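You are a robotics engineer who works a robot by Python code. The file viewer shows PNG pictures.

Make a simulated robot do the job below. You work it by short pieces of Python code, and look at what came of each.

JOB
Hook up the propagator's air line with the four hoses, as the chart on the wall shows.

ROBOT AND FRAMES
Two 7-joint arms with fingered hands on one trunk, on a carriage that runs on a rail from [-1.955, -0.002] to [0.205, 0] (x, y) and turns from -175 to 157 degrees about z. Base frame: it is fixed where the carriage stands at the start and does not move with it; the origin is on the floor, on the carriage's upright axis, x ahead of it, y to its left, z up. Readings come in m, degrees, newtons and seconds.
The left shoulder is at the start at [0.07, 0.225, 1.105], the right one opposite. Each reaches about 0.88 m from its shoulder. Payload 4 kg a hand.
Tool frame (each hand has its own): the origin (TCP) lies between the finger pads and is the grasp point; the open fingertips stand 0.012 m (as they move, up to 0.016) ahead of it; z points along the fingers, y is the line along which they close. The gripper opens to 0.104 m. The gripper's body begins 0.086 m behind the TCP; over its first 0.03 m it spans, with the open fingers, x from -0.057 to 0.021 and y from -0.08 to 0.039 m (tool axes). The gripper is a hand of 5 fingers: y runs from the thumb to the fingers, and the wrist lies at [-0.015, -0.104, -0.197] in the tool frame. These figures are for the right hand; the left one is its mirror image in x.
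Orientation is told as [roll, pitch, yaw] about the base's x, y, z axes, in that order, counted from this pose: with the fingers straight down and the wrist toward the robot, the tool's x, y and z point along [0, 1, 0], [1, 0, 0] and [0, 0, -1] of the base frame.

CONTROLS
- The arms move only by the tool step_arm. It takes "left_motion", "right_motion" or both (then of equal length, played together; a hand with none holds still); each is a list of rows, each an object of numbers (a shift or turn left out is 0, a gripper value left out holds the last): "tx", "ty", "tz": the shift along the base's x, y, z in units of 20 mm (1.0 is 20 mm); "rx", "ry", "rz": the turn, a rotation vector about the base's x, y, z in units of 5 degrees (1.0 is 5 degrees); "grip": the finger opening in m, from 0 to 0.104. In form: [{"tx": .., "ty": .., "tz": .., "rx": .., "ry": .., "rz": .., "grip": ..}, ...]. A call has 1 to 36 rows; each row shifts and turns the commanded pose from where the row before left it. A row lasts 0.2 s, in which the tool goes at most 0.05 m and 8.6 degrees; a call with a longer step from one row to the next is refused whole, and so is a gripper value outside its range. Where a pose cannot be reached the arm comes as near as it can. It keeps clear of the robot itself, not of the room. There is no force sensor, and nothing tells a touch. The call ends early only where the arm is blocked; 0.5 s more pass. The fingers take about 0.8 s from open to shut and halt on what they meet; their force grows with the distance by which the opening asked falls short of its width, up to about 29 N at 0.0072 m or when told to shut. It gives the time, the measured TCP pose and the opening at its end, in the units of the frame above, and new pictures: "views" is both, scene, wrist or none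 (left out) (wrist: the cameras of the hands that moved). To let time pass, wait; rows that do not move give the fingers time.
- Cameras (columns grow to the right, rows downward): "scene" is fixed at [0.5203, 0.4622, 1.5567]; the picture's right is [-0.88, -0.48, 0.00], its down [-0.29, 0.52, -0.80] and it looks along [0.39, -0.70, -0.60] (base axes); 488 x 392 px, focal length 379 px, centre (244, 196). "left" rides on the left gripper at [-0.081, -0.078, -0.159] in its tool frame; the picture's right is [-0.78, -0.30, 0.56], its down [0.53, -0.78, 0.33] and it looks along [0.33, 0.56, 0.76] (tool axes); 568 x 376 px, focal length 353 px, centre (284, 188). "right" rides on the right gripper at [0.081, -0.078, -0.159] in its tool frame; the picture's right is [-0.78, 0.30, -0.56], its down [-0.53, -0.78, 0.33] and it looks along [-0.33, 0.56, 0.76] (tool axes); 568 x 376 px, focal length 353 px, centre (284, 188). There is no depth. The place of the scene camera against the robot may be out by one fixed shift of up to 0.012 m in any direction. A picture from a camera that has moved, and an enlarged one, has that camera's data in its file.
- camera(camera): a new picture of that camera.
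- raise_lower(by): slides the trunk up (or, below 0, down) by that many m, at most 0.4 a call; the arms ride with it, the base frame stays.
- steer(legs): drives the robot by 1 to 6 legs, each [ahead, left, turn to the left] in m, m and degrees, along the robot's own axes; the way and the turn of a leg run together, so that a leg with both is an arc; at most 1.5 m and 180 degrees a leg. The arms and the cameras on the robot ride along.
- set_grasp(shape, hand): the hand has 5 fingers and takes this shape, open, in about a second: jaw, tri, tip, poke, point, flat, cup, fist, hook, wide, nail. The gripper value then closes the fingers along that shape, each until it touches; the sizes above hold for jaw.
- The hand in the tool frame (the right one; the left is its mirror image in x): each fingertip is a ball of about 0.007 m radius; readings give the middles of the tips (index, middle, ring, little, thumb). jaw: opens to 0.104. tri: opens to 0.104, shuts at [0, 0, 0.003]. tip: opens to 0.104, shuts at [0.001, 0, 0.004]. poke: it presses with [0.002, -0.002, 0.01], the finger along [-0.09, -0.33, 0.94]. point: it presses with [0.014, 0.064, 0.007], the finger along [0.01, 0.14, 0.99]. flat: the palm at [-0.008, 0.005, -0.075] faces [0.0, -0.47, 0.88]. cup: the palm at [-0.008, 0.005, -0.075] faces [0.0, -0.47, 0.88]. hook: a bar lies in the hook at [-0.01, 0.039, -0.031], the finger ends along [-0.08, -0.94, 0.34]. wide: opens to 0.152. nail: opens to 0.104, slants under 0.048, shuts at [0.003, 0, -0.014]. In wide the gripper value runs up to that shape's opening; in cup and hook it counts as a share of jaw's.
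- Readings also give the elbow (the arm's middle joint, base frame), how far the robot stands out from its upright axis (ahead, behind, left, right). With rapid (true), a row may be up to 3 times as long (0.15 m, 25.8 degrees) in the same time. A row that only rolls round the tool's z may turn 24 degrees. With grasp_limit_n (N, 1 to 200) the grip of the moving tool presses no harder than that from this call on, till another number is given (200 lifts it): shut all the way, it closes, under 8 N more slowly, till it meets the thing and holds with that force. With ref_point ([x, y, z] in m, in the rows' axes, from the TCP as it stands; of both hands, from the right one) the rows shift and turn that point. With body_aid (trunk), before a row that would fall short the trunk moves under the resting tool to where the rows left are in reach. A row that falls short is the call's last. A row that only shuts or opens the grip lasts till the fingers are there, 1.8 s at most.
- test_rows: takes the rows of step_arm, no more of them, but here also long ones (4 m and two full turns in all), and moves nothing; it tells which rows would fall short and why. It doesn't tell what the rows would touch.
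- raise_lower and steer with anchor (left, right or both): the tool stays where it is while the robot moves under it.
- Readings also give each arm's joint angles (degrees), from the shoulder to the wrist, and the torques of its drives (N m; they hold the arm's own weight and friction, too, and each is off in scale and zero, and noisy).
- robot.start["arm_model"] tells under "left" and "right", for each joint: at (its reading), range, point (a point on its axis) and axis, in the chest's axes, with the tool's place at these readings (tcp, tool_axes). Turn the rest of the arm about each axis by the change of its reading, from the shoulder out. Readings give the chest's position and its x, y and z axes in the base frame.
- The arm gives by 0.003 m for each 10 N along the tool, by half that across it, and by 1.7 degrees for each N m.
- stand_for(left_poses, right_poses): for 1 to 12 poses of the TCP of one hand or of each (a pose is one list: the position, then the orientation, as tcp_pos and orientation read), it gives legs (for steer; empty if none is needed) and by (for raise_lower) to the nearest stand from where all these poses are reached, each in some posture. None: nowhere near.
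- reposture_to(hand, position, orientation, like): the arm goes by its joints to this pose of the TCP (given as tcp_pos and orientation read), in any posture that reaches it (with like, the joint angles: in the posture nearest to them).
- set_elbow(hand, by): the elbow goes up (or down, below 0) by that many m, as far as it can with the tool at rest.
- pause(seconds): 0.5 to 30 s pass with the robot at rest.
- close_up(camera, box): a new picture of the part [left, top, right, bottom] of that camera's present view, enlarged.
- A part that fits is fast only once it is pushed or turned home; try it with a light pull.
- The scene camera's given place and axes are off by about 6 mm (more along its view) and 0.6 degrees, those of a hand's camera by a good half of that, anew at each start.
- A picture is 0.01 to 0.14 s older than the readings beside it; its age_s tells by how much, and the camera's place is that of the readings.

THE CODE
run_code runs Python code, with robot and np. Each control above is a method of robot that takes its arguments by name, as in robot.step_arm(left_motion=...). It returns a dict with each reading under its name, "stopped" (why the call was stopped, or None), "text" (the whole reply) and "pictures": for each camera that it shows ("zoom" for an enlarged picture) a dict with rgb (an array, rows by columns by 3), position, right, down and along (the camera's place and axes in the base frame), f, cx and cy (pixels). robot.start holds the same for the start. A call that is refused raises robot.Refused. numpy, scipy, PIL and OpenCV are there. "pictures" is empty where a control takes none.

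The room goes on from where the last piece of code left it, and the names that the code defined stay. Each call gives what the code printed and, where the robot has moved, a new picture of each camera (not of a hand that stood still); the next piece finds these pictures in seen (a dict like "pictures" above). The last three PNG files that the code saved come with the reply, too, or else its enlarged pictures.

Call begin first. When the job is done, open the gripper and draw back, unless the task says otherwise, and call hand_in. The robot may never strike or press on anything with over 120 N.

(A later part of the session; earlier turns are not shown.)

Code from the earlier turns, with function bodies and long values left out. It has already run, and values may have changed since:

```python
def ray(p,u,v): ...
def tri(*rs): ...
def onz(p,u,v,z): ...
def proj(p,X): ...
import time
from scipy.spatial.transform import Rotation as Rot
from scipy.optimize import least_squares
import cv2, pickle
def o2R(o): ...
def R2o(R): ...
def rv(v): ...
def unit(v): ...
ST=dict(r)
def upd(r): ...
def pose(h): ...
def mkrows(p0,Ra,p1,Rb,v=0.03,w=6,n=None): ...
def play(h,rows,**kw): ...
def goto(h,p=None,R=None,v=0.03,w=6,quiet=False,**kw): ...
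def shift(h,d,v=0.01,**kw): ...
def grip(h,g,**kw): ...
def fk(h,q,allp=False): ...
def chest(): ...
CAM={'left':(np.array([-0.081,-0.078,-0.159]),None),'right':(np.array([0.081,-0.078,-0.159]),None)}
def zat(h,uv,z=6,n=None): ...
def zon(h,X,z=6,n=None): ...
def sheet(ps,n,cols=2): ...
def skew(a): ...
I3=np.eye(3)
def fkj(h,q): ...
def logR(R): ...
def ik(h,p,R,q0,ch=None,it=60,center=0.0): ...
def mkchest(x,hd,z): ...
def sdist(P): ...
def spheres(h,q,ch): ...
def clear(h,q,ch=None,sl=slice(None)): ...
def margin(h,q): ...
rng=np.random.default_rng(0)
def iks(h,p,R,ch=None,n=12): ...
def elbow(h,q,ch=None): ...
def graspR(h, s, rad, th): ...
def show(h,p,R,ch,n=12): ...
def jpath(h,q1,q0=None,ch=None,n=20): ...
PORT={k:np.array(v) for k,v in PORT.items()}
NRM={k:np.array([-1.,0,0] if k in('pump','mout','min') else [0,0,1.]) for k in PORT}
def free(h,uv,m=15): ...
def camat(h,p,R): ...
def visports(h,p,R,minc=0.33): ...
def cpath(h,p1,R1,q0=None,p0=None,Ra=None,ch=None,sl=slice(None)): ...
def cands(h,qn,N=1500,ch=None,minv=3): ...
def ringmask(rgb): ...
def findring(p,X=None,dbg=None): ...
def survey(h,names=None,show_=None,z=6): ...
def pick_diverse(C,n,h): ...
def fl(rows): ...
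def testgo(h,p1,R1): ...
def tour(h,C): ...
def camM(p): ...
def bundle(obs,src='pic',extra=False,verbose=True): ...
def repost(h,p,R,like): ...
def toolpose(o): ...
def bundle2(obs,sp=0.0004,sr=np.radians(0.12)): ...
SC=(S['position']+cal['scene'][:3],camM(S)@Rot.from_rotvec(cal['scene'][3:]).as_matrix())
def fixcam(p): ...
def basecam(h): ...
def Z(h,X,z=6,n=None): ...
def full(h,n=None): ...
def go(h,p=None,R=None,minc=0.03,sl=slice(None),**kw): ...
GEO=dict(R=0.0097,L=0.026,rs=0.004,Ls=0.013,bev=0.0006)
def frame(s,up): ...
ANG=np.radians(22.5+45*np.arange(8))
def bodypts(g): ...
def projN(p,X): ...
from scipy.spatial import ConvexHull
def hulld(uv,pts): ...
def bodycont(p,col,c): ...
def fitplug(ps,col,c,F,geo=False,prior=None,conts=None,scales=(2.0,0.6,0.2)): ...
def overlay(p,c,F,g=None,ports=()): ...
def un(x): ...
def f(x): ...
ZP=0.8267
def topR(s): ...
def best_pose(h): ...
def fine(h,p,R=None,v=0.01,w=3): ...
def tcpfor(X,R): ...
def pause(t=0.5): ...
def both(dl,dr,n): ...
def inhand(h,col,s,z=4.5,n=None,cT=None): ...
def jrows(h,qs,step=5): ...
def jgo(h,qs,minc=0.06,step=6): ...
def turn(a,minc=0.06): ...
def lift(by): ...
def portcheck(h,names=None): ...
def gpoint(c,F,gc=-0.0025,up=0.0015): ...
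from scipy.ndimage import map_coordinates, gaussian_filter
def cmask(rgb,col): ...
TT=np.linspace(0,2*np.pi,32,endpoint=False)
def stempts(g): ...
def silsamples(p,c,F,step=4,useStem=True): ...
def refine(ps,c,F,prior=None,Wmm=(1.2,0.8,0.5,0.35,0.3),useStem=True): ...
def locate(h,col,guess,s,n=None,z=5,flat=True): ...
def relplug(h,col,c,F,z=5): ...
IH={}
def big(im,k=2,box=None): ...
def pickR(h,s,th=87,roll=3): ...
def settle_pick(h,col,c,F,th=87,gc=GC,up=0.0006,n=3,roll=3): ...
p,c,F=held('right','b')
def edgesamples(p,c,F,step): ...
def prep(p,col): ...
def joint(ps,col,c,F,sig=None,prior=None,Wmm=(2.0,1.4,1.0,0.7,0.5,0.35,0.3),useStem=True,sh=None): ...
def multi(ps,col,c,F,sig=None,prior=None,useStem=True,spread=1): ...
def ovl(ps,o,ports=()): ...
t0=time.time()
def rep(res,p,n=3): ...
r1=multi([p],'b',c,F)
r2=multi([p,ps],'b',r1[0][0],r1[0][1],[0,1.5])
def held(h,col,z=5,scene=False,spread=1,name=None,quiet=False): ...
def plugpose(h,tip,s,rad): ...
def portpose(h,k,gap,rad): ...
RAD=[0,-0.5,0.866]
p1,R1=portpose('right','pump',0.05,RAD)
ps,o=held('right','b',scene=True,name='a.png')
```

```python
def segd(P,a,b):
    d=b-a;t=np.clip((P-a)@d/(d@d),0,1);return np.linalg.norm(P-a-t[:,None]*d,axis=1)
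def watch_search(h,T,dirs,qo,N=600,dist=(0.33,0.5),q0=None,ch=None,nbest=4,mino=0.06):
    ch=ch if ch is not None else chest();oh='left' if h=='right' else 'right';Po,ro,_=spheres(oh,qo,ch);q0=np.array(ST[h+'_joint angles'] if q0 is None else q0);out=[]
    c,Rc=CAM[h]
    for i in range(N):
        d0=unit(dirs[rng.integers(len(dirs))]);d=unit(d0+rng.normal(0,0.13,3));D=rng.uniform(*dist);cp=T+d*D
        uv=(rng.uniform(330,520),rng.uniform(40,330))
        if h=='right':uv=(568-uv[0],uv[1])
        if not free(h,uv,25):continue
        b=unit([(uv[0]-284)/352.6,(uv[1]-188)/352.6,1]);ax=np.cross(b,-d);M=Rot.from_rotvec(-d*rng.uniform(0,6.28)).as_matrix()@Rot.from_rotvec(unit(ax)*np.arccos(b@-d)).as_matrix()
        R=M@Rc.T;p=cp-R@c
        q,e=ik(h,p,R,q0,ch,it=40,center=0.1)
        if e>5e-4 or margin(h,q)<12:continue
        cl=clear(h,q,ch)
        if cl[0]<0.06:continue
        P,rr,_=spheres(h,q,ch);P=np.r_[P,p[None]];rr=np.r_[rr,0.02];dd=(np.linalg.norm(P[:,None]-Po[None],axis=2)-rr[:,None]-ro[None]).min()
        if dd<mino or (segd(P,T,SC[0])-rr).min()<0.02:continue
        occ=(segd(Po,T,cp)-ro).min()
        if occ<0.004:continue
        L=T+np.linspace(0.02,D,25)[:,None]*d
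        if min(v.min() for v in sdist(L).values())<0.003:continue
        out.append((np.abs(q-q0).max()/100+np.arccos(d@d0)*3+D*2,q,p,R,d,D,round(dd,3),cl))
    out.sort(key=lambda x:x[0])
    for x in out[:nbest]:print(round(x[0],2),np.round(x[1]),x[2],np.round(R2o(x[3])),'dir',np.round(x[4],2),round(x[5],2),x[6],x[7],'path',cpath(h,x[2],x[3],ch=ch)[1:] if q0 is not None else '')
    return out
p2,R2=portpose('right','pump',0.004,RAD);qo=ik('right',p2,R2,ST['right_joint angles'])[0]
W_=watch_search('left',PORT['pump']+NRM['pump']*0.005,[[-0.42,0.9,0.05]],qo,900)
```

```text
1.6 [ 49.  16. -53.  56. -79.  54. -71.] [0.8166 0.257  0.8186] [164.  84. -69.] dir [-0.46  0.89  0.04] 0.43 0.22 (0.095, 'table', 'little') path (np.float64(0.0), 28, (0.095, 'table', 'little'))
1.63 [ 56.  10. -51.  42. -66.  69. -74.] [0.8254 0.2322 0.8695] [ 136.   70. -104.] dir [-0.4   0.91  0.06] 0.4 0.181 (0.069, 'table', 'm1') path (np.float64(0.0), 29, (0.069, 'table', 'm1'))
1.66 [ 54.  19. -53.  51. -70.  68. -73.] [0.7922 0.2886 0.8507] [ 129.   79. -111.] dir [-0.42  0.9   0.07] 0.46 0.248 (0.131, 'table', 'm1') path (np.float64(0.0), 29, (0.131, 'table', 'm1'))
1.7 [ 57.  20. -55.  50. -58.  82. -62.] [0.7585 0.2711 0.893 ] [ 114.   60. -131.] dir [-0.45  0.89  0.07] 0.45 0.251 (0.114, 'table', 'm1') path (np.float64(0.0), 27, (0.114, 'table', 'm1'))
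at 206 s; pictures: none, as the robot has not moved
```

```python
x=W_[2];go('left',x[2],x[3])
p1,R1=portpose('right','pump',0.008,RAD);go('right',p1,R1,v=0.008,w=2,minc=0.01);pause(0.5)
def ringreg(p,k,iters=(3.0,1.5,0.7,0.4,0.3),X0=None):
    # shift the camera so that the known port lies on the ring that is seen
    X0=PORT[k] if X0 is None else X0;n=NRM[k];e1=np.array([0,1.,0]);e2=np.cross(n,e1);t=np.linspace(0,2*np.pi,90,endpoint=False);E=np.cos(t)[:,None]*e1+np.sin(t)[:,None]*e2
    a=np.asarray(p['rgb']).astype(np.float32)+4;org=gaussian_filter((a[...,0]-a[...,2])/(a[...,0]+a[...,2]),0.7);m=ringmask(p['rgb']).astype(np.float32)
    sc=p['f']/((X0-p['position'])@p['along'])/1000
    band=np.concatenate([X0+r_*E for r_ in(0.0068,0.0077,0.0086)]);out_=np.concatenate([X0+r_*E for r_ in(0.0108,0.0045)]);ub=projN(p,band)-.5;uo=projN(p,out_)-.5;best=(-9,)
    st=max(1,0.25*sc)
    for du in np.arange(-5*sc,5*sc,st):
        for dv in np.arange(-5*sc,5*sc,st):
            v=map_coordinates(m,[ub[:,1]+dv,ub[:,0]+du],order=0).mean()-map_coordinates(m,[uo[:,1]+dv,uo[:,0]+du],order=0).mean()
            if v>best[0]:best=(v,du,dv)
    s=np.array(best[1:]);u0=projN(p,X0+0.0095*E);tg=np.roll(u0,-1,0)-np.roll(u0,1,0);N=np.c_[tg[:,1],-tg[:,0]];N/=np.linalg.norm(N,axis=1)[:,None];N*=np.sign(((u0-u0.mean(0))*N).sum(1))[:,None]
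    for W in(0.8,0.5,0.4):
        w=max(2,W*sc);tt=np.arange(-w,w+.01,.25);S_=(u0+s)[:,None]+tt[None,:,None]*N[:,None]-.5;pr=map_coordinates(org,[S_[...,1],S_[...,0]],order=1,mode='nearest');g=pr[:,:-4]-pr[:,4:];k_=g.argmax(1);gm=g.max(1);d=tt[2:-2][k_]
        ins=(u0+s)-N*max(1.5,0.5*sc*0.6)-.5;wt=(gm>0.03)*map_coordinates(m,[ins[:,1],ins[:,0]],order=1)*(k_>0)*(k_<g.shape[1]-1)
        x=least_squares(lambda x:np.r_[(N@x[:2]+x[2]-d)*wt/sc,x[2]/sc*1.0,x[:2]/sc*0.05],np.zeros(3),loss='cauchy',f_scale=0.12).x;s=s+x[:2]
    q=dict(p);q['position']=p['position']-(s[0]*p['right']+s[1]*p['down'])/sc/1000;q['reg']=(np.round(s/sc,2),round(float(best[0]),2),round(float((wt>.5).mean()),2),round(float(x[2]/sc),2));return q
def gauge(h,col,k,watch,name='a.png',own=True,spread=0,zw=6):
    tp,R=pose(h);cT,FT=IH[h];c=tp+R@cT;F=R@FT;mid=0.5*(c+PORT[k]);ps=[];sig=[]
    for w in watch:
        p=ringreg(Z(w,mid,zw if w!=h else 4.2),k);ps.append(p);sig.append(0.05 if p['reg'][2]>0.25 else 1.2);print(' ',w,'reg',p['reg'])
    if own and h not in watch:ps.append(Z(h,c+F[:,0]*.005,5));sig.append(1.2)
    ph=[p for p in ps if p['cam']==h]
    if ph:
        ph=ph[0];o=multi([ph],col,ph['TP']+ph['TR']@cT,ph['TR']@FT,spread=spread)[0];c,F=o[0],o[1];i=[p['cam'] for p in ps].index(h)
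    sh=np.zeros((len(ps),2))
    for j,p in enumerate(ps):
        if p['cam']==h:continue
        best=None
        for a,b in((0,0),(1.5,0),(-1.5,0),(0,1.5),(0,-1.5)):
            o=joint([p],col,c+(a*p['right']+b*p['down'])/1000,F,[0],prior=lambda cc,FF:np.r_[(cc-c)@p['along']*3000,logR(FF@F.T)*50])
            if best is None or o[3][0]>best[3][0]:best=o
        sh[j]=[(best[0]-c)@p['right'],(best[0]-c)@p['down']]
    o=joint(ps,col,c,F,sig,Wmm=(0.8,0.6,.5,.35,.3),sh=sh);c,F=o[0],o[1]
    if ph:
        s=o[2][i];IH[h]=(ph['TR'].T@(c+s[0]*ph['right']+s[1]*ph['down']-ph['position']+ph['TR']@CAM[h][0]),ph['TR'].T@F)
    tip=c+F[:,0]*0.026;e=tip-PORT[k];gap=e@NRM[k];lat=e-gap*NRM[k];ang=np.degrees(np.cross(F[:,0],-NRM[k]))
    print('gap',round(gap*1000,1),'lat',np.round(lat*1000,2),'turn needed',np.round(ang,1),'shifts',np.round(o[2].ravel()*1000,1),o[3],'in hand',np.round(IH[h][0]*1000,1),np.round(IH[h][1][:,0],3))
    sheet(ovl(ps,o,[k]),name);return dict(gap=gap,lat=lat,ang=ang,tip=tip,c=c,F=F,ps=ps,o=o)
G=gauge('right','b','pump',['left','scene'])
```

```text
left at [0.7926 0.2893 0.8525] [128.4, 78.5, -110.9] err mm [0.4 0.7 1.8] deg 0.2 q [52.8, 18.4, -49.2, 51.6, -73.3, 70.0, -72.2]
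right at [0.9479 0.0525 0.8676] [-7.2, 29.5, -101.1] err mm [1.1 0.7 1.4] deg 0.3 q [77.0, 22.1, -66.1, 37.5, -112.9, 101.1, -44.9]
  left reg (array([0.9 , 0.13]), 1.0, 0.98, 0.14)
  scene reg (array([ 0.05, -0.09]), 0.83, 0.86, 0.16)
gap 7.2 lat [0.   2.99 2.87] turn needed [ 0.  15.1 -5.2] shifts [-0.  -0.   0.  -0.  -0.4  1.3] [26.4, 9.6, 47.5] in hand [ 6.6 -0.2 11.9] [ 0.905 -0.371 -0.209]
at 214 s; pictures: scene, right, left, a.png
```

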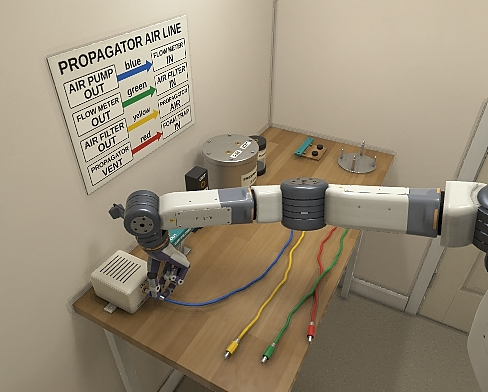

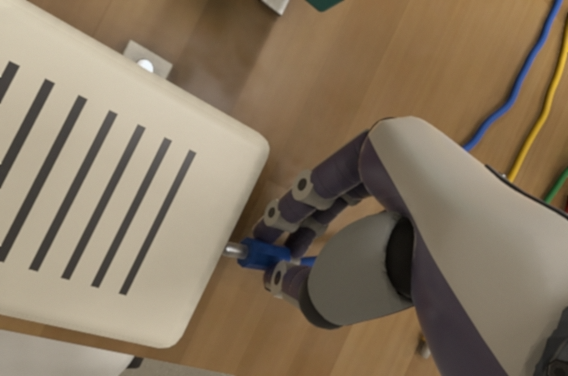

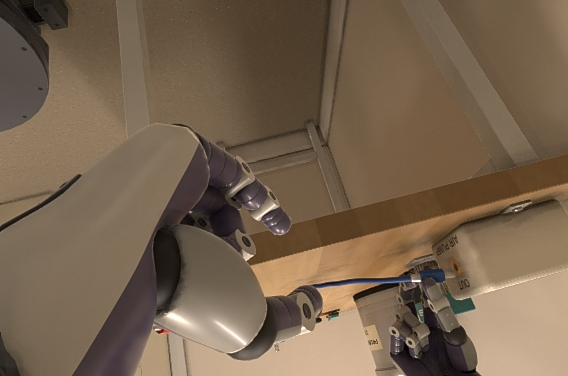

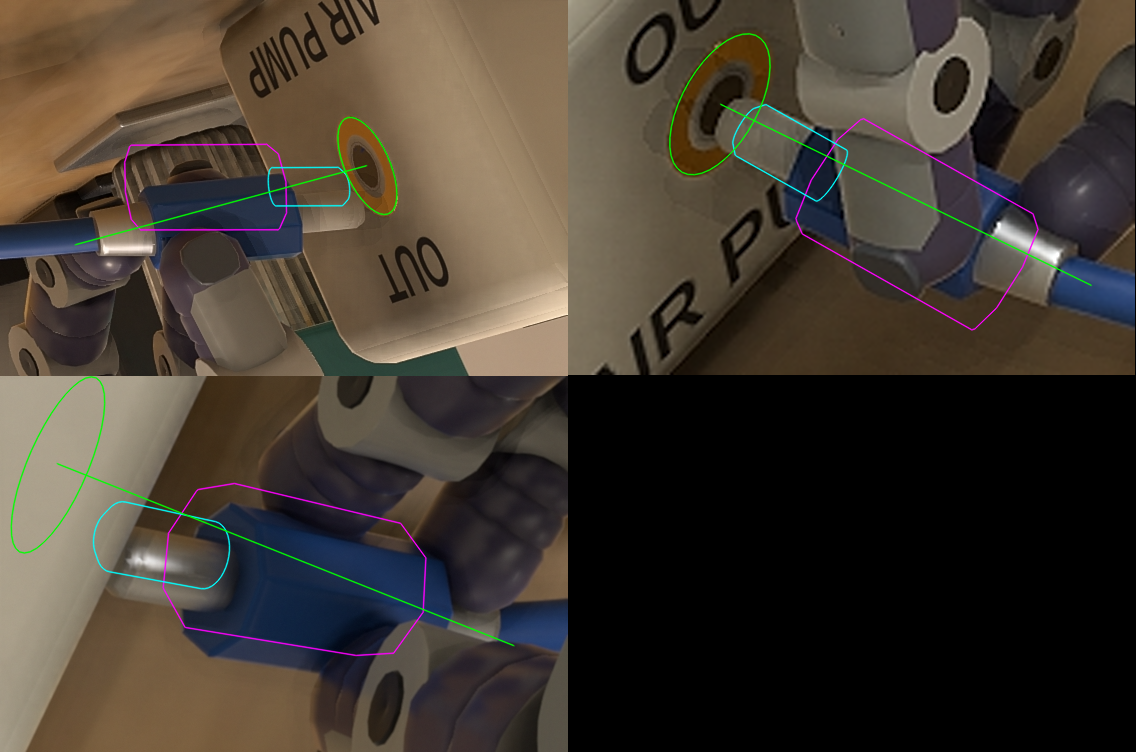

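```python
ps=G['ps'];o=G['o']
def uncrop(p,o,uv):
    u=proj(p,o[0]+o[1][:,0]*.01).astype(int);x0=np.clip(u[0]-94,0,488-189);y0=np.clip(u[1]-62,0,392-125);return (x0+uv[0]/3,y0+uv[1]/3)
tip,e1=tri(ray(ps[0],360,213),ray(ps[1],*uncrop(ps[1],o,(725-568,108))));rear,e2=tri(ray(ps[0],97,233),ray(ps[1],*uncrop(ps[1],o,(1060-568,276))))
print(tip-PORT['pump'],e1,rear,e2,np.linalg.norm(tip-rear),unit(tip-rear))
s=unit(tip-rear);res=multi(ps,'b',tip-s*0.026,frame(s,[0,0,1]),[0.05,0.05,1.5]);o=res[0];print(o[0]+o[1][:,0]*.026-PORT['pump'],o[1][:,0],o[2]*1000,o[3]);rep(res,ps[2])
sheet(ovl(ps,o,['pump']),'a.png');print(ST['right_opening'],ST['right_fingertips'])
```

```text
[-0.0072  0.005   0.0085] [0.0004, 0.0004] [0.9312 0.0562 0.8585] [0.0001, 0.0001] 0.04909321354046749 [0.9761 0.0994 0.1931]
[-0.0076  0.0058  0.0076] [0.9776 0.1174 0.1746] [[ 0.0006  0.0019]
 [-0.0002  0.001 ]
 [-0.4363 -0.4093]] [133.5, 34.9, 98.0]
  c [ 5.1 -4.2  6.3] s [ 0.928 -0.352 -0.118] tip [ 29.2 -13.3   3.2] [ 0.   0.  -0.   0.  -0.4 -0.4] [133.5, 34.9, 98.0]
  c [ 5.1 -4.2  6.3] s [ 0.928 -0.352 -0.118] tip [ 29.2 -13.3   3.2] [ 0.   0.  -0.   0.  -0.4 -0.4] [131.5, 35.4, 98.4]
  c [ 5.1 -4.2  6.3] s [ 0.928 -0.353 -0.118] tip [ 29.2 -13.4   3.2] [ 0.   0.  -0.   0.  -0.4 -0.4] [127.5, 36.0, 100.4]
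0.0002 [[0.011, 0.0068, 0.0049], [-0.009, 0.0089, 0.0049], [-0.0248, -0.0047, -0.0653], [-0.0369, -0.0063, -0.0692], [-0.0046, -0.012, 0.0028]]
at 214 s; pictures: a.png
```

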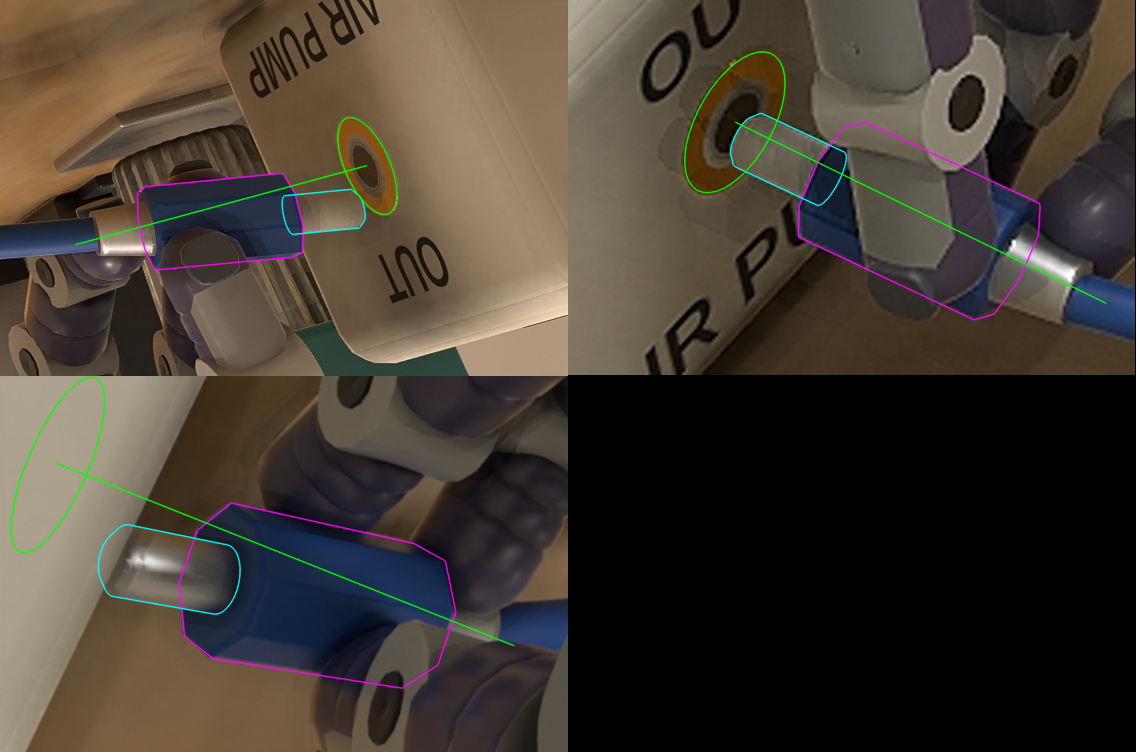

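```python
ph=ps[2];IH['right']=(ph['TR'].T@(o[0]-ph['TP']),ph['TR'].T@o[1])
shift('right',[-0.04,-0.005,0.005],0.01)
s_=unit([0.6,0.8,0]);Rg=pickR('right',s_,90,0)
go('right',[0.87,0.03,0.865],Rg,v=0.012,w=5,minc=0.02);print(ST['right_opening'],ST['right_fingertips'])
fine('right',np.array([0.87,0.03,0.8345]),Rg,v=0.008)
grip('right',0.03);pause(0.5);shift('right',[0,0,0.02],0.006)
Z('scene',np.array([0.87,0.03,0.83]),3,'a.png')
```

```text
right at [0.8709 0.0291 0.8659] [0.1, 0.1, -36.7] err mm [ 0.9 -0.9  0.9] deg 0.22 q [77.4, 37.4, -87.1, 89.4, -133.8, 100.2, -67.4]
0.0001 [[0.011, 0.0068, 0.0049], [-0.009, 0.0089, 0.0049], [-0.0248, -0.0047, -0.0653], [-0.0369, -0.0063, -0.0692], [-0.0046, -0.012, 0.0028]]
right fine err mm [-0.8  0.7  1.1] deg [0.1 0.  0. ]
opening 0.0323 [[0.009, 0.0225, 0.0041], [-0.0096, 0.0219, 0.0042], [-0.0248, -0.0067, -0.0569], [-0.0363, -0.0086, -0.0612], [-0.0001, -0.0237, 0.003]]
at 223 s; pictures: scene, right, a.png
```

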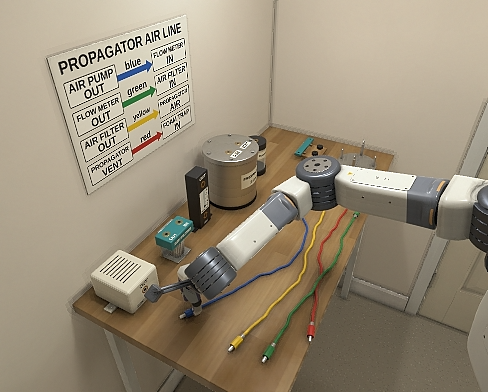

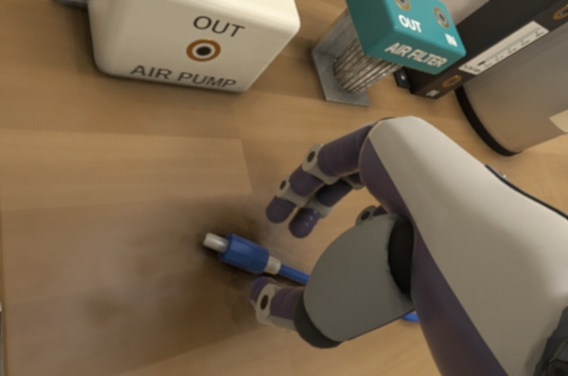

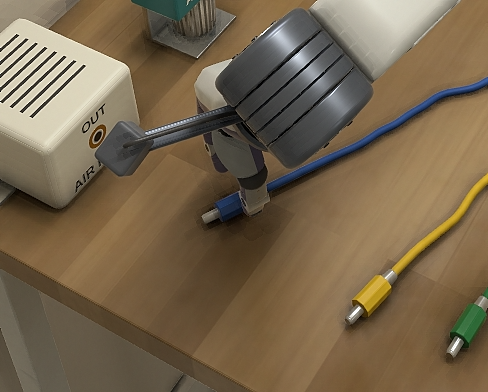

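```python
def relplug(h,col,c,F,z=5,robust=False):
    p=Z(h,c+F[:,0]*0.003,z);res=[joint([p],col,c,F)]
    try:
        ct,cen=bodycont(p,col,c);o=fitplug([p],col,c,F,conts=[ct]);res.append(joint([p],col,o[0],o[1]))
    except Exception as ex:print('mask',ex)
    res.sort(key=lambda o:-o[3][0]);o=res[0]
    if robust:o=multi([p],col,o[0],o[1],spread=0)[0]
    c,F=o[0],o[1];tp,R=p['TP'],p['TR'];return c,F,R.T@(c-tp),R.T@F,o[3],overlay(p,c,F),tp,R
GC=-0.001
c,F,i1=locate('right','b',[0.873,0.04,ZP],[0.4,0.9,0])
Rg=pickR('right',F[:,0]);go('right',tcpfor(gpoint(c,F,GC,0.012),Rg),Rg,v=0.01,w=3,minc=0.01)
o=settle_pick('right','b',c,F,gc=GC,n=2);sheet([i1,o[5]],'a.png');print(ST['right_fingertips'])
```

```text
right b c [0.8743 0.0384 0.8267] s [ 0.4895  0.872  -0.0009] roll 1.4 (0.85, 0.042) rel tcp [  5.3   6.9 -27.5]
right at [0.8735 0.0382 0.8431] [2.8, -3.3, -29.1] err mm [-0.1  0.7  0.9] deg 0.41 q [75.6, 38.7, -90.2, 92.4, -140.3, 93.3, -68.2]
 plug [0.8749 0.0386 0.827 ] [ 0.497  0.868 -0.017] [170.5] err [-0.   0.4 11.6] deg [-0.3 -0.1  0.7]
 plug [0.8747 0.0389 0.828 ] [ 0.495  0.869 -0.018] [191.4] err [-0.2  0.2  1.7] deg [0.3 0.2 0.2]
 plug [0.8736 0.0376 0.8275] [ 0.497  0.868 -0.019] [189.5] err [0.2 0.3 2.4] deg [ 0.1 -0.1 -0.2]
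[[0.009, 0.0225, 0.0041], [-0.0096, 0.0219, 0.0042], [-0.0245, -0.007, -0.0561], [-0.0363, -0.0086, -0.0612], [0.0005, -0.0228, 0.0029]]
at 225 s; pictures: scene, right, a.png
```

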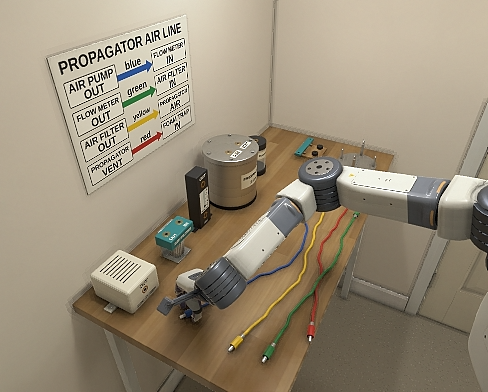

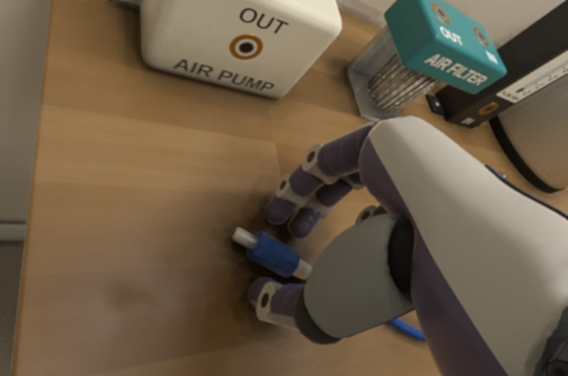

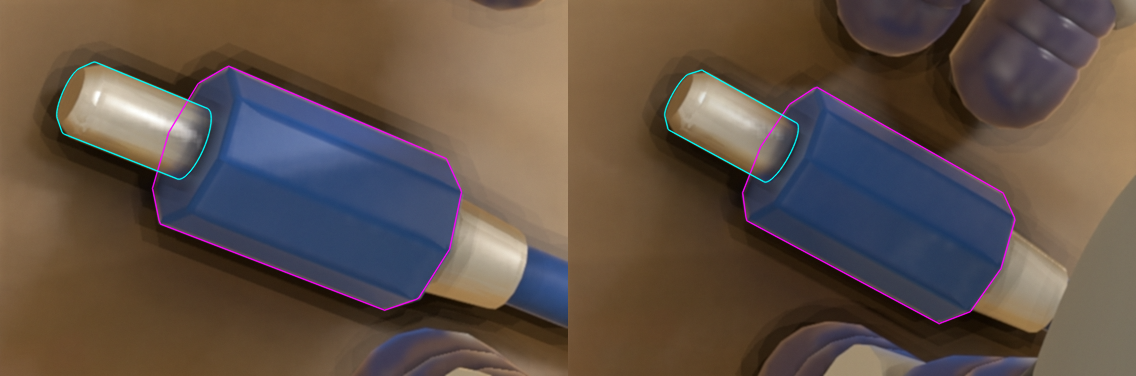

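```python
print(ST['right_joint torques'])
shift('right',[0,0,-0.002]);pause(0.5);print(ST['right_joint torques'],ST['right_fingertips'])
o=settle_pick('right','b',o[0],o[1],gc=GC,n=0)
shift('right',[0,0,0.001])
grip('right',0.0);pause(0.5);print(ST['right_opening'],ST['right_fingertips'])
ps,o=held('right','b',quiet=True);i1=ovl(ps,o)
shift('right',[0,0,0.012],0.004);shift('right',[0,0,0.03],0.01);print(ST['right_opening'],ST['right_fingertips'])
ps,o=held('right','b',quiet=True);i2=ovl(ps,o)
pause(3);print(ST['right_opening'],ST['right_fingertips'])
ps,o=held('right','b',quiet=True,spread=0);sheet(i1+i2+ovl(ps,o),'a.png')
```

```text
[13.47, 2.15, 4.37, 1.05, -0.33, 0.15, -0.23]
[12.54, 2.02, 3.38, 0.52, -0.24, -0.14, -0.26] [[0.009, 0.0225, 0.0041], [-0.0096, 0.0219, 0.0042], [-0.0245, -0.007, -0.0561], [-0.0363, -0.0086, -0.0612], [-0.0006, -0.0232, 0.0024]]
 plug [0.8748 0.0381 0.8274] [ 0.496  0.868 -0.019] [192.0] err [0.2 0.5 2.2] deg [ 0.3  0.1 -0.2]
opening 0.0074 [[0.0083, 0.009, 0.0036], [-0.0062, 0.008, 0.0038], [-0.0256, -0.0066, -0.0586], [-0.0356, -0.0076, -0.0639], [-0.0002, -0.0146, 0.0032]]
0.0049 [[0.0083, 0.009, 0.0036], [-0.0088, 0.0077, 0.0037], [-0.0253, -0.0063, -0.0646], [-0.0369, -0.0073, -0.0689], [0.0011, -0.0147, 0.0029]]
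  c [ 0.5 -2.6  6.2] s [0.992 0.097 0.074] tip [26.3 -0.1  8.1] [ 0. -0.] [112.7]
0.0043 [[0.0083, 0.009, 0.0036], [-0.0087, 0.0094, 0.0047], [-0.0251, -0.0048, -0.0649], [-0.0368, -0.0062, -0.0711], [-0.0027, -0.0141, 0.0028]]
  c [-1.4 -1.6  7. ] s [ 0.999 -0.013  0.046] tip [24.6 -1.9  8.2] [ 0. -0.] [119.2]
0.0047 [[0.0038, 0.0089, 0.0033], [-0.0087, 0.0086, 0.0046], [-0.0251, -0.0048, -0.0649], [-0.0368, -0.0062, -0.0711], [-0.0027, -0.0141, 0.0028]]
  c [-1.8 -1.8  6.9] s [0.995 0.072 0.069] tip [24.1  0.1  8.7] [-0. -0.] [118.5]
at 235 s; pictures: scene, right, a.png
```

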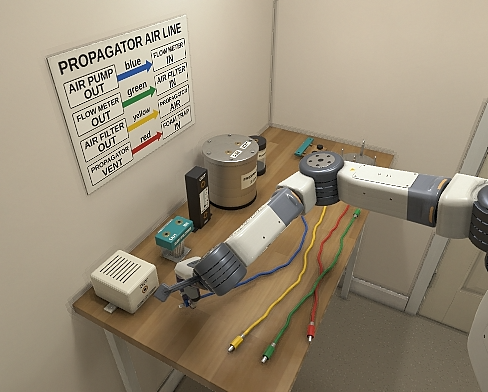

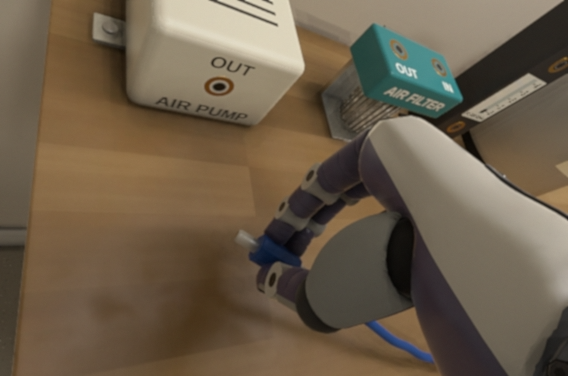

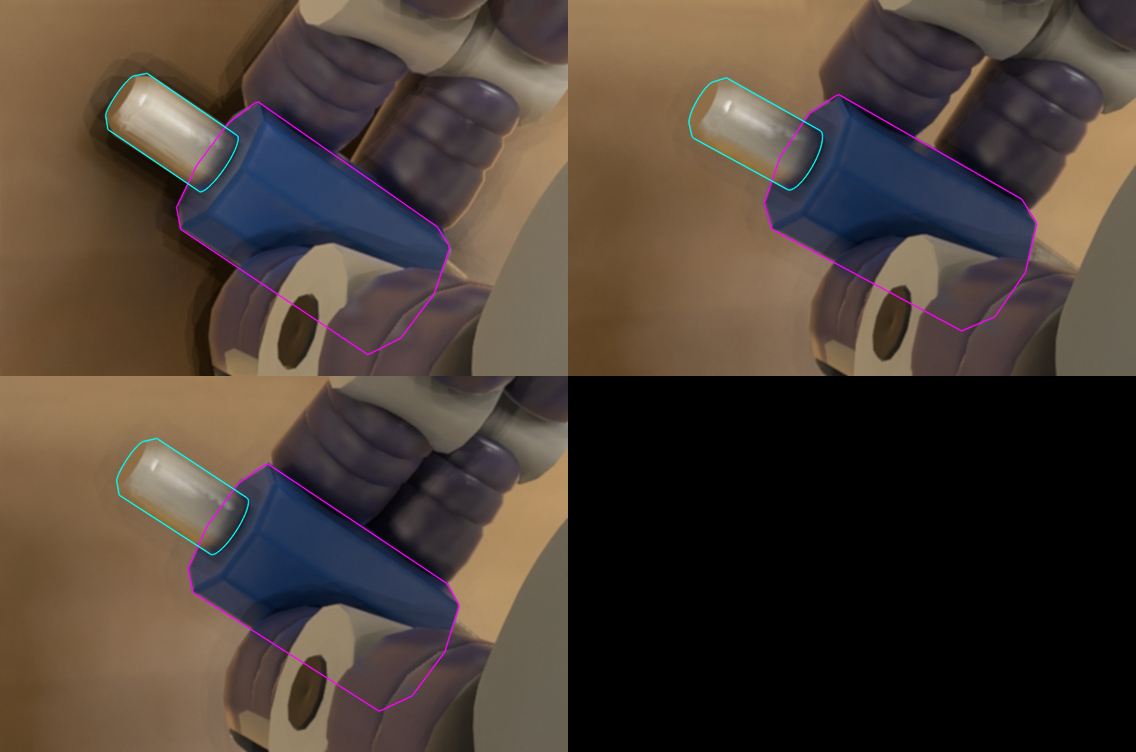

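```python
def tips(h): t=np.array(ST[h+'_fingertips'])*1000;return ST[h+'_opening'],t[[0,1,4]].round(1).tolist()
for i in range(5):pause(0.7);print(tips('right'))
ps,o=held('right','b',quiet=True,spread=0);i1=ovl(ps,o)
upd(robot.step_arm(right_motion=[{'grip':0.0}],grasp_limit_n=15));print('limit 15',tips('right'))
for i in range(5):pause(0.7);print(tips('right'))
ps,o=held('right','b',quiet=True,spread=0);sheet(i1+ovl(ps,o),'a.png')
```

```text
(0.0042, [[8.6, 8.6, 4.7], [-10.0, 8.9, 4.2], [-2.7, -14.1, 2.8]])
(0.0038, [[11.1, 8.5, 4.1], [-9.1, 9.0, 4.0], [-0.9, -15.6, 2.7]])
(0.0039, [[10.0, 8.2, 3.1], [-9.1, 9.0, 4.0], [-0.9, -15.6, 2.7]])
(0.0041, [[10.0, 8.2, 3.1], [-9.1, 9.0, 4.0], [-1.6, -14.3, 3.1]])
(0.0041, [[10.0, 8.2, 3.1], [-8.0, 9.2, 3.6], [-0.1, -15.6, 3.5]])
  c [-3.5  0.5 12.4] s [0.985 0.073 0.157] tip [22.1  2.4 16.5] [ 0. -0.] [103.4]
limit 15 (0.0046, [[8.7, 9.3, 3.4], [-7.0, 8.3, 4.2], [2.8, -14.6, 2.6]])
(0.0063, [[9.0, 8.3, 4.5], [-7.7, 8.2, 4.3], [1.9, -16.1, 3.1]])
(0.0062, [[8.0, 8.1, 3.7], [-9.4, 8.5, 3.6], [1.5, -16.3, 2.4]])
(0.0064, [[8.6, 7.4, 4.3], [-9.8, 7.4, 4.4], [-0.2, -15.9, 2.9]])
(0.0064, [[8.6, 7.4, 4.3], [-9.8, 7.4, 4.4], [-0.2, -15.9, 2.9]])
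(0.0064, [[8.6, 7.4, 4.3], [-9.8, 7.4, 4.4], [-0.2, -15.9, 2.9]])
  c [-3.8  0.3 13. ] s [0.948 0.178 0.264] tip [20.8  4.9 19.8] [-0.  0.] [106.1]
at 243 s; pictures: scene, a.png
```

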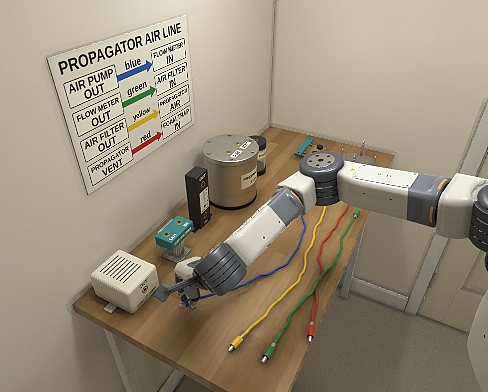

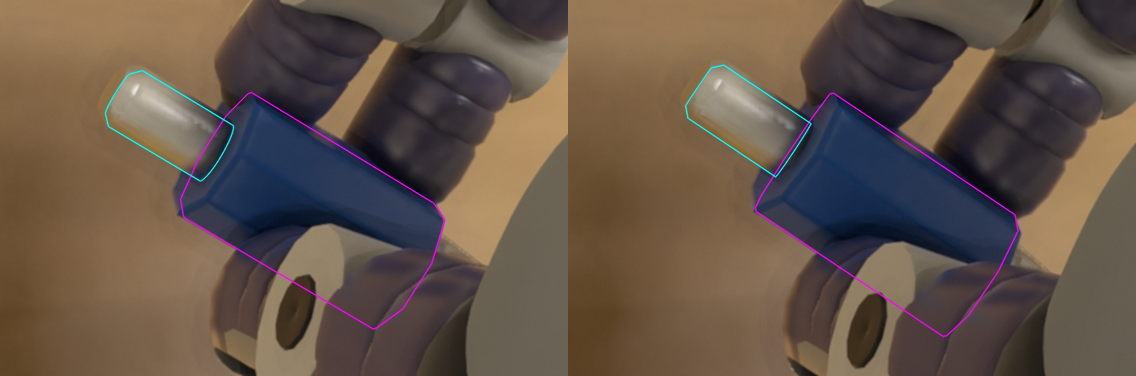

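```python
def outside(p,col,c,F):
    try:ct,_=bodycont(p,col,c)
    except Exception:return 0
    sc=p['f']/((c-p['position'])@p['along'])/1000;d=hulld(projN(p,bodypts(GEO)@F.T+c),ct)/sc
    return float(np.clip((d-0.15)/0.3,0,1)[d<4].sum()/(sc*0.5))
def solo(p,col,c,F,prior=None,spread=1):
    prep(p,col);res=[];ct=None
    try:ct,_=bodycont(p,col,c)
    except Exception:pass
    st=[(0,0,0),(15,0,0),(-15,0,0)]+([(0,10,0),(0,-10,0),(0,0,10),(0,0,-10)] if spread else [])
    def add(o):res.append(o[:3]+([round(o[3][0]-1.5*outside(p,col,o[0],o[1]),1)],))
    for a in st:
        add(joint([p],col,c,F@rv(a),None,prior))
        if ct is not None:
            o=fitplug([p],col,c,F@rv(a),conts=[ct],prior=lambda cc,FF:np.r_[(cc-c)@p['along']*1000*0.5,logR(FF@F.T)*3]);add(joint([p],col,o[0],o[1],None,prior,(1,.7,.5,.35,.3)))
    for rnd in range(2):
        res.sort(key=lambda o:-o[3][0]);b=res[0]
        for a in((8,0,0),(-8,0,0),(0,5,0),(0,-5,0),(0,0,5),(0,0,-5)):add(joint([p],col,b[0],b[1]@rv(a),None,prior,(1,.7,.5,.35,.3)))
        if max(o[3][0] for o in res)<b[3][0]+3:break
    res.sort(key=lambda o:-o[3][0]);return res
def held(h,col,z=5,spread=1,name=None,quiet=True):
    tp,R=pose(h);cT,FT=IH[h];p=Z(h,tp+R@(cT+FT[:,0]*0.005),z);tp,R=p['TP'],p['TR'];c=tp+R@cT;F=R@FT
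    res=solo(p,col,c,F,lambda cc,FF:[((cc-tp)@R[:,2]-0.0068)*1000*0.12],spread);rep(res,p,1 if quiet else 3);o=res[0];IH[h]=(R.T@(o[0]-tp),R.T@o[1])
    if name:sheet(ovl([p],o),name)
    return [p],o
IH['right']=(np.array([-0.0018,-0.0025,0.007]),frame([1,0.05,0.06],[0,0,-1]))
t0=time.time();ps,o=held('right','b',quiet=False);i1=ovl(ps,o);print(time.time()-t0)
pause(2);print(tips('right'));ps,o=held('right','b',quiet=False);sheet(i1+ovl(ps,o),'a.png')
```

```text
c [-0.7 -2.   7.3] s [0.995 0.08  0.059] tip [25.1  0.1  8.9] [-0.  0.] [104.0]
  c [-0.8 -1.9  7.5] s [0.995 0.078 0.058] tip [25.1  0.1  9. ] [-0.  0.] [101.1]
  c [-0.8 -1.9  7.5] s [0.995 0.081 0.059] tip [25.1  0.2  9. ] [-0.  0.] [101.1]
4.75277853012085
(0.0066, [[9.5, 7.9, 3.3], [-9.7, 8.4, 4.0], [-0.9, -14.5, 3.3]])
  c [-0.8 -2.   6.9] s [0.997 0.058 0.053] tip [25.1 -0.5  8.3] [-0.  0.] [109.0]
  c [-0.9 -2.   7. ] s [0.997 0.057 0.053] tip [25.1 -0.5  8.4] [-0.  0.] [108.7]
  c [-0.9 -1.9  7.1] s [0.997 0.055 0.052] tip [25.  -0.5  8.4] [-0.  0.] [108.0]
at 245 s; pictures: scene, a.png
```

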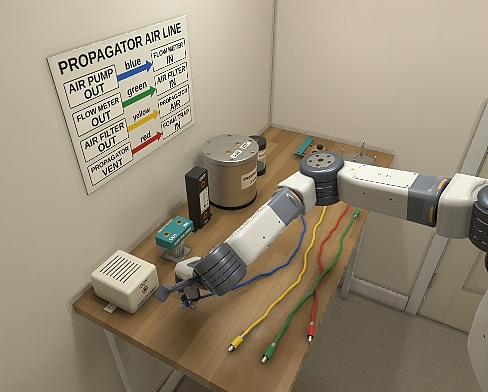

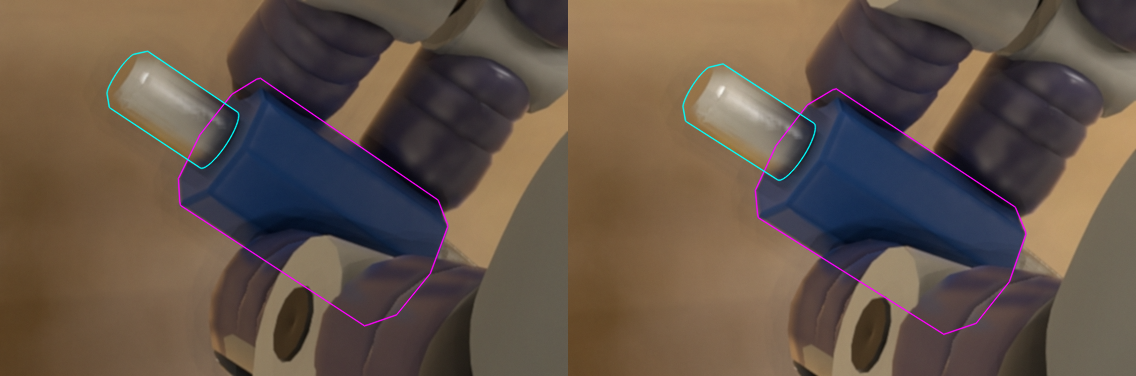

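```python
def gauge(h,col,k,watch,name='a.png',own=True,spread=1,zw=6):
    cT,FT=IH[h];ps=[];sig=[];ph=None
    if own:
        pp,o=held(h,col,spread=spread);ph=pp[0];c,F=o[0],o[1]
    else: tp,R=pose(h);c=tp+R@cT;F=R@FT
    mid=0.5*(c+PORT[k])
    for w in watch:
        p=ringreg(Z(w,mid,zw if w!=h else 4.2),k);ps.append(p);sig.append(0.05 if p['reg'][2]>0.25 else 1.2);print(' ',w,'reg',p['reg'])
    sh=np.zeros((len(ps)+own,2))
    for j,p in enumerate(ps):
        best=None
        for a,b in((0,0),(2,0),(-2,0),(0,2),(0,-2),(2,2),(-2,2),(2,-2),(-2,-2)):
            o=joint([p],col,c+(a*p['right']+b*p['down'])/1000,F,[0],prior=lambda cc,FF:np.r_[(cc-c)@p['along']*3000,logR(FF@F.T)*50],Wmm=(1.5,1,.6,.4,.3))
            if best is None or o[3][0]>best[3][0]:best=o
        sh[j]=[(best[0]-c)@p['right'],(best[0]-c)@p['down']]
    if own:ps.append(ph);sig.append(1.2)
    o=joint(ps,col,c,F,sig,Wmm=(0.8,0.6,.5,.35,.3),sh=sh);c,F=o[0],o[1]
    if own:
        s=o[2][-1];IH[h]=(ph['TR'].T@(c+s[0]*ph['right']+s[1]*ph['down']-ph['TP']),ph['TR'].T@F)
    tip=c+F[:,0]*0.026;e=tip-PORT[k];gap=e@NRM[k];lat=e-gap*NRM[k];ang=np.degrees(np.cross(F[:,0],-NRM[k]))
    print('gap',round(gap*1000,1),'lat',np.round(lat*1000,2),'turn needed',np.round(ang,1),'shifts',np.round(o[2].ravel()*1000,1),o[3],'in hand',np.round(IH[h][0]*1000,1),np.round(IH[h][1][:,0],3))
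    if name:sheet(ovl(ps,o,[k]),name)
    return dict(gap=gap,lat=lat,ang=ang,tip=tip,c=c,F=F,ps=ps,o=o,k=k,h=h)
p1,R1=portpose('right','pump',0.04,RAD);go('right',p1,R1,v=0.012,w=4,minc=0.015)
ps,o=held('right','b')
p1,R1=portpose('right','pump',0.012,RAD);go('right',p1,R1,v=0.008,w=2,minc=0.005);pause(0.5);print(tips('right'))
G=gauge('right','b','pump',['left','scene'])
```

```text
right at [0.9201 0.0528 0.8654] [4.6, 29.7, -86.1] err mm [-0.7  1.9  0.8] deg 0.42 q [71.7, 32.9, -67.8, 65.6, -116.6, 97.6, -37.7]
  c [-0.2 -2.1  6.6] s [0.997 0.006 0.081] tip [25.7 -2.   8.7] [ 0. -0.] [114.2]
right at [0.9471 0.0496 0.8626] [5.1, 29.9, -89.7] err mm [-0.8 -1.3 -1.5] deg 0.32 q [73.3, 29.8, -67.9, 56.8, -117.4, 95.8, -39.0]
(0.0061, [[8.6, 10.2, 4.7], [-6.6, 9.6, 3.7], [1.7, -15.3, 2.4]])
  c [ 1.7 -2.   6.7] s [0.993 0.044 0.112] tip [27.5 -0.8  9.6] [ 0. -0.] [118.1]
  left reg (array([0.7 , 0.31]), 1.0, 0.94, 0.13)
  scene reg (array([-0.  , -0.08]), 1.0, 1.0, 0.15)
gap 11.5 lat [ 0.   -0.71 -0.73] turn needed [ 0.  -3.1  1.4] shifts [-0.   0.  -0.   0.  -0.2 -0.9] [99.4, 19.7, 115.2] in hand [ 2.  -2.6  5.7] [0.991 0.053 0.121]
at 259 s; pictures: scene, right, a.png
```

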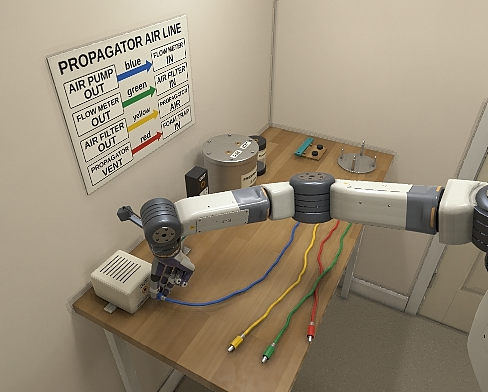

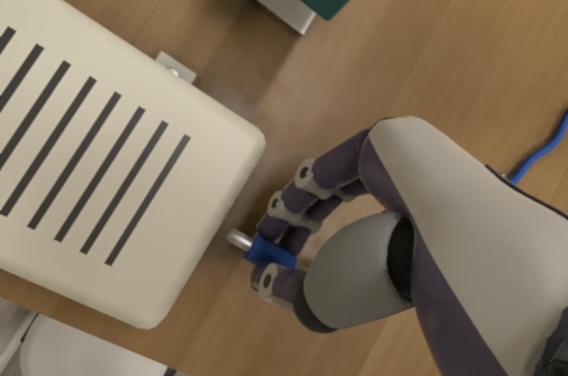

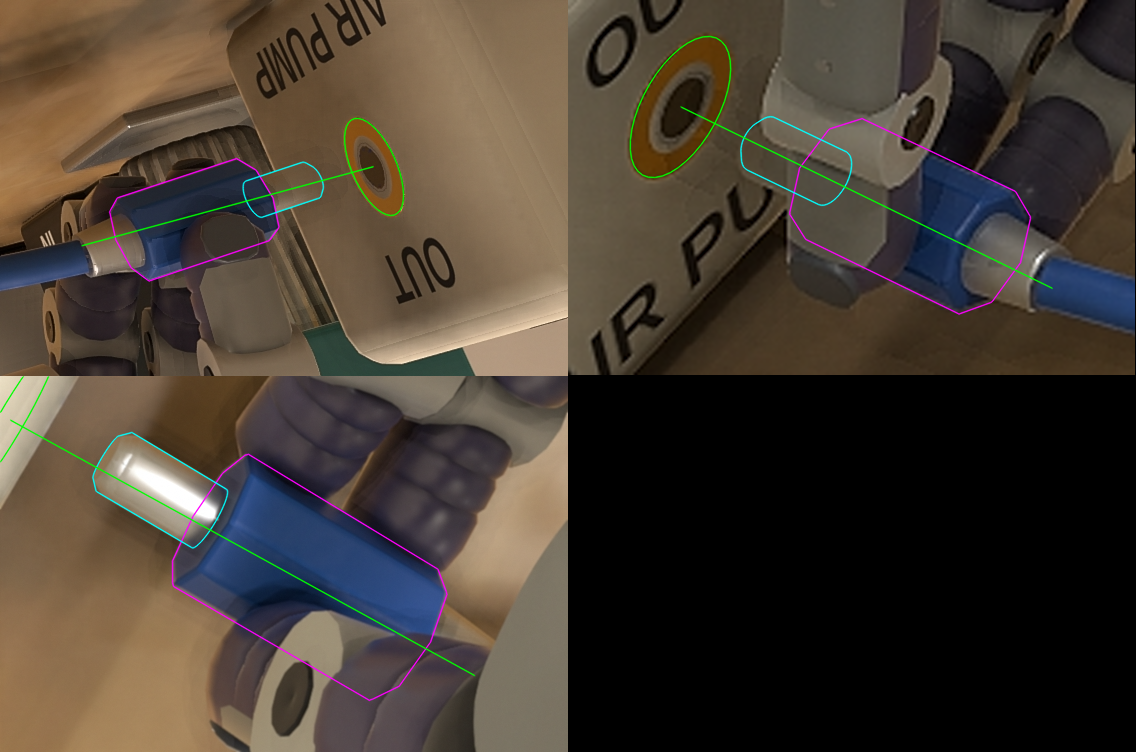

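```python
def correct(G,gap,rot=1.0,v=0.004):
    h=G['h'];n=NRM[G['k']];tp,R=pose(h);cT,FT=IH[h];r_=R@(cT+FT[:,0]*0.026);dR=rv(G['ang']*rot)
    d=-G['lat']+n*(gap-G['gap'])+r_-dR@r_
    return play(h,mkrows(np.zeros(3),I3,d,dR,v,1.5))
correct(G,0.003,0.7)
G=gauge('right','b','pump',['left','scene'],spread=0);print(tips('right'))
```

```text
c [-0.3 -1.9  9.1] s [0.944 0.027 0.329] tip [24.2 -1.2 17.6] [-0.  0.] [93.5]
  left reg (array([0.72, 0.32]), 1.0, 0.99, 0.13)
  scene reg (array([-0.02, -0.09]), 0.93, 0.88, 0.13)
gap 4.6 lat [ 0.    4.01 -6.9 ] turn needed [ -0.  -12.5  -7.7] shifts [-0.  -0.  -0.  -0.   0.9  0.6] [34.5, 10.4, 101.1] in hand [ 0.3 -2.4  7.9] [0.934 0.034 0.355]
(0.006, [[9.1, 7.1, 3.2], [-6.6, 9.6, 3.7], [0.5, -14.6, 3.2]])
at 267 s; pictures: scene, right, a.png
```

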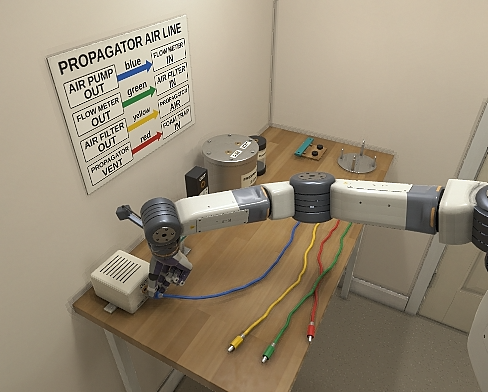

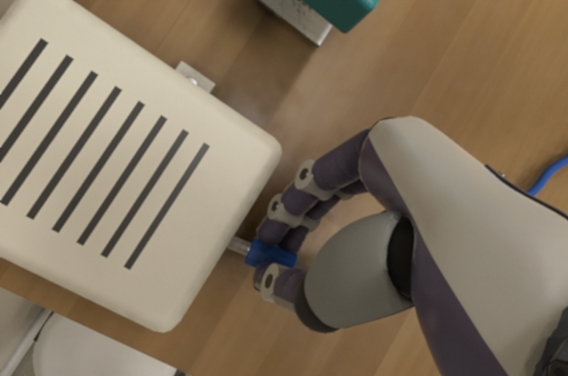

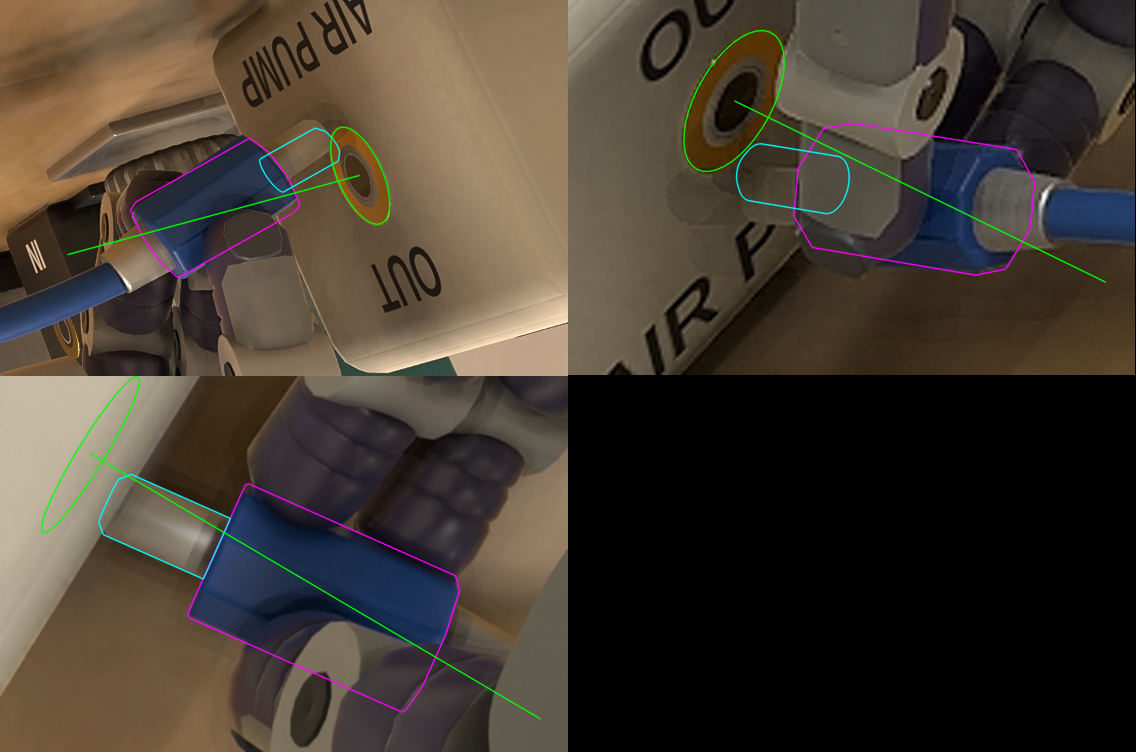

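```python
shift('right',[-0.04,-0.005,0.008],0.015)
s_=unit([0.6,0.8,0]);Rg=pickR('right',s_,90,0)
goto('right',[0.87,0.03,0.86],Rg,v=0.015,w=7);print(tips('right'))
shift('right',[0,0,0.8375-pose('right')[0][2]],0.01)
grip('right',0.03,grasp_limit_n=200);pause(0.5);shift('right',[0,0,0.02],0.006)
Z('scene',np.array([0.87,0.03,0.83]),3,'a.png')
```

```text
right at [0.8697 0.0307 0.859 ] [0.2, -0.2, -37.0] err mm [-0.3  0.7 -1. ] deg 0.31 q [75.6, 37.0, -86.3, 89.0, -135.5, 100.2, -67.0]
(0.0062, [[9.1, 7.1, 3.2], [-5.6, 8.9, 4.0], [0.5, -14.6, 3.2]])
opening 0.032 [[0.0089, 0.0222, 0.0034], [-0.0081, 0.022, 0.0046], [-0.0249, -0.0057, -0.0579], [-0.037, -0.0072, -0.0632], [0.0003, -0.0243, 0.0033]]
at 274 s; pictures: scene, right, a.png
```

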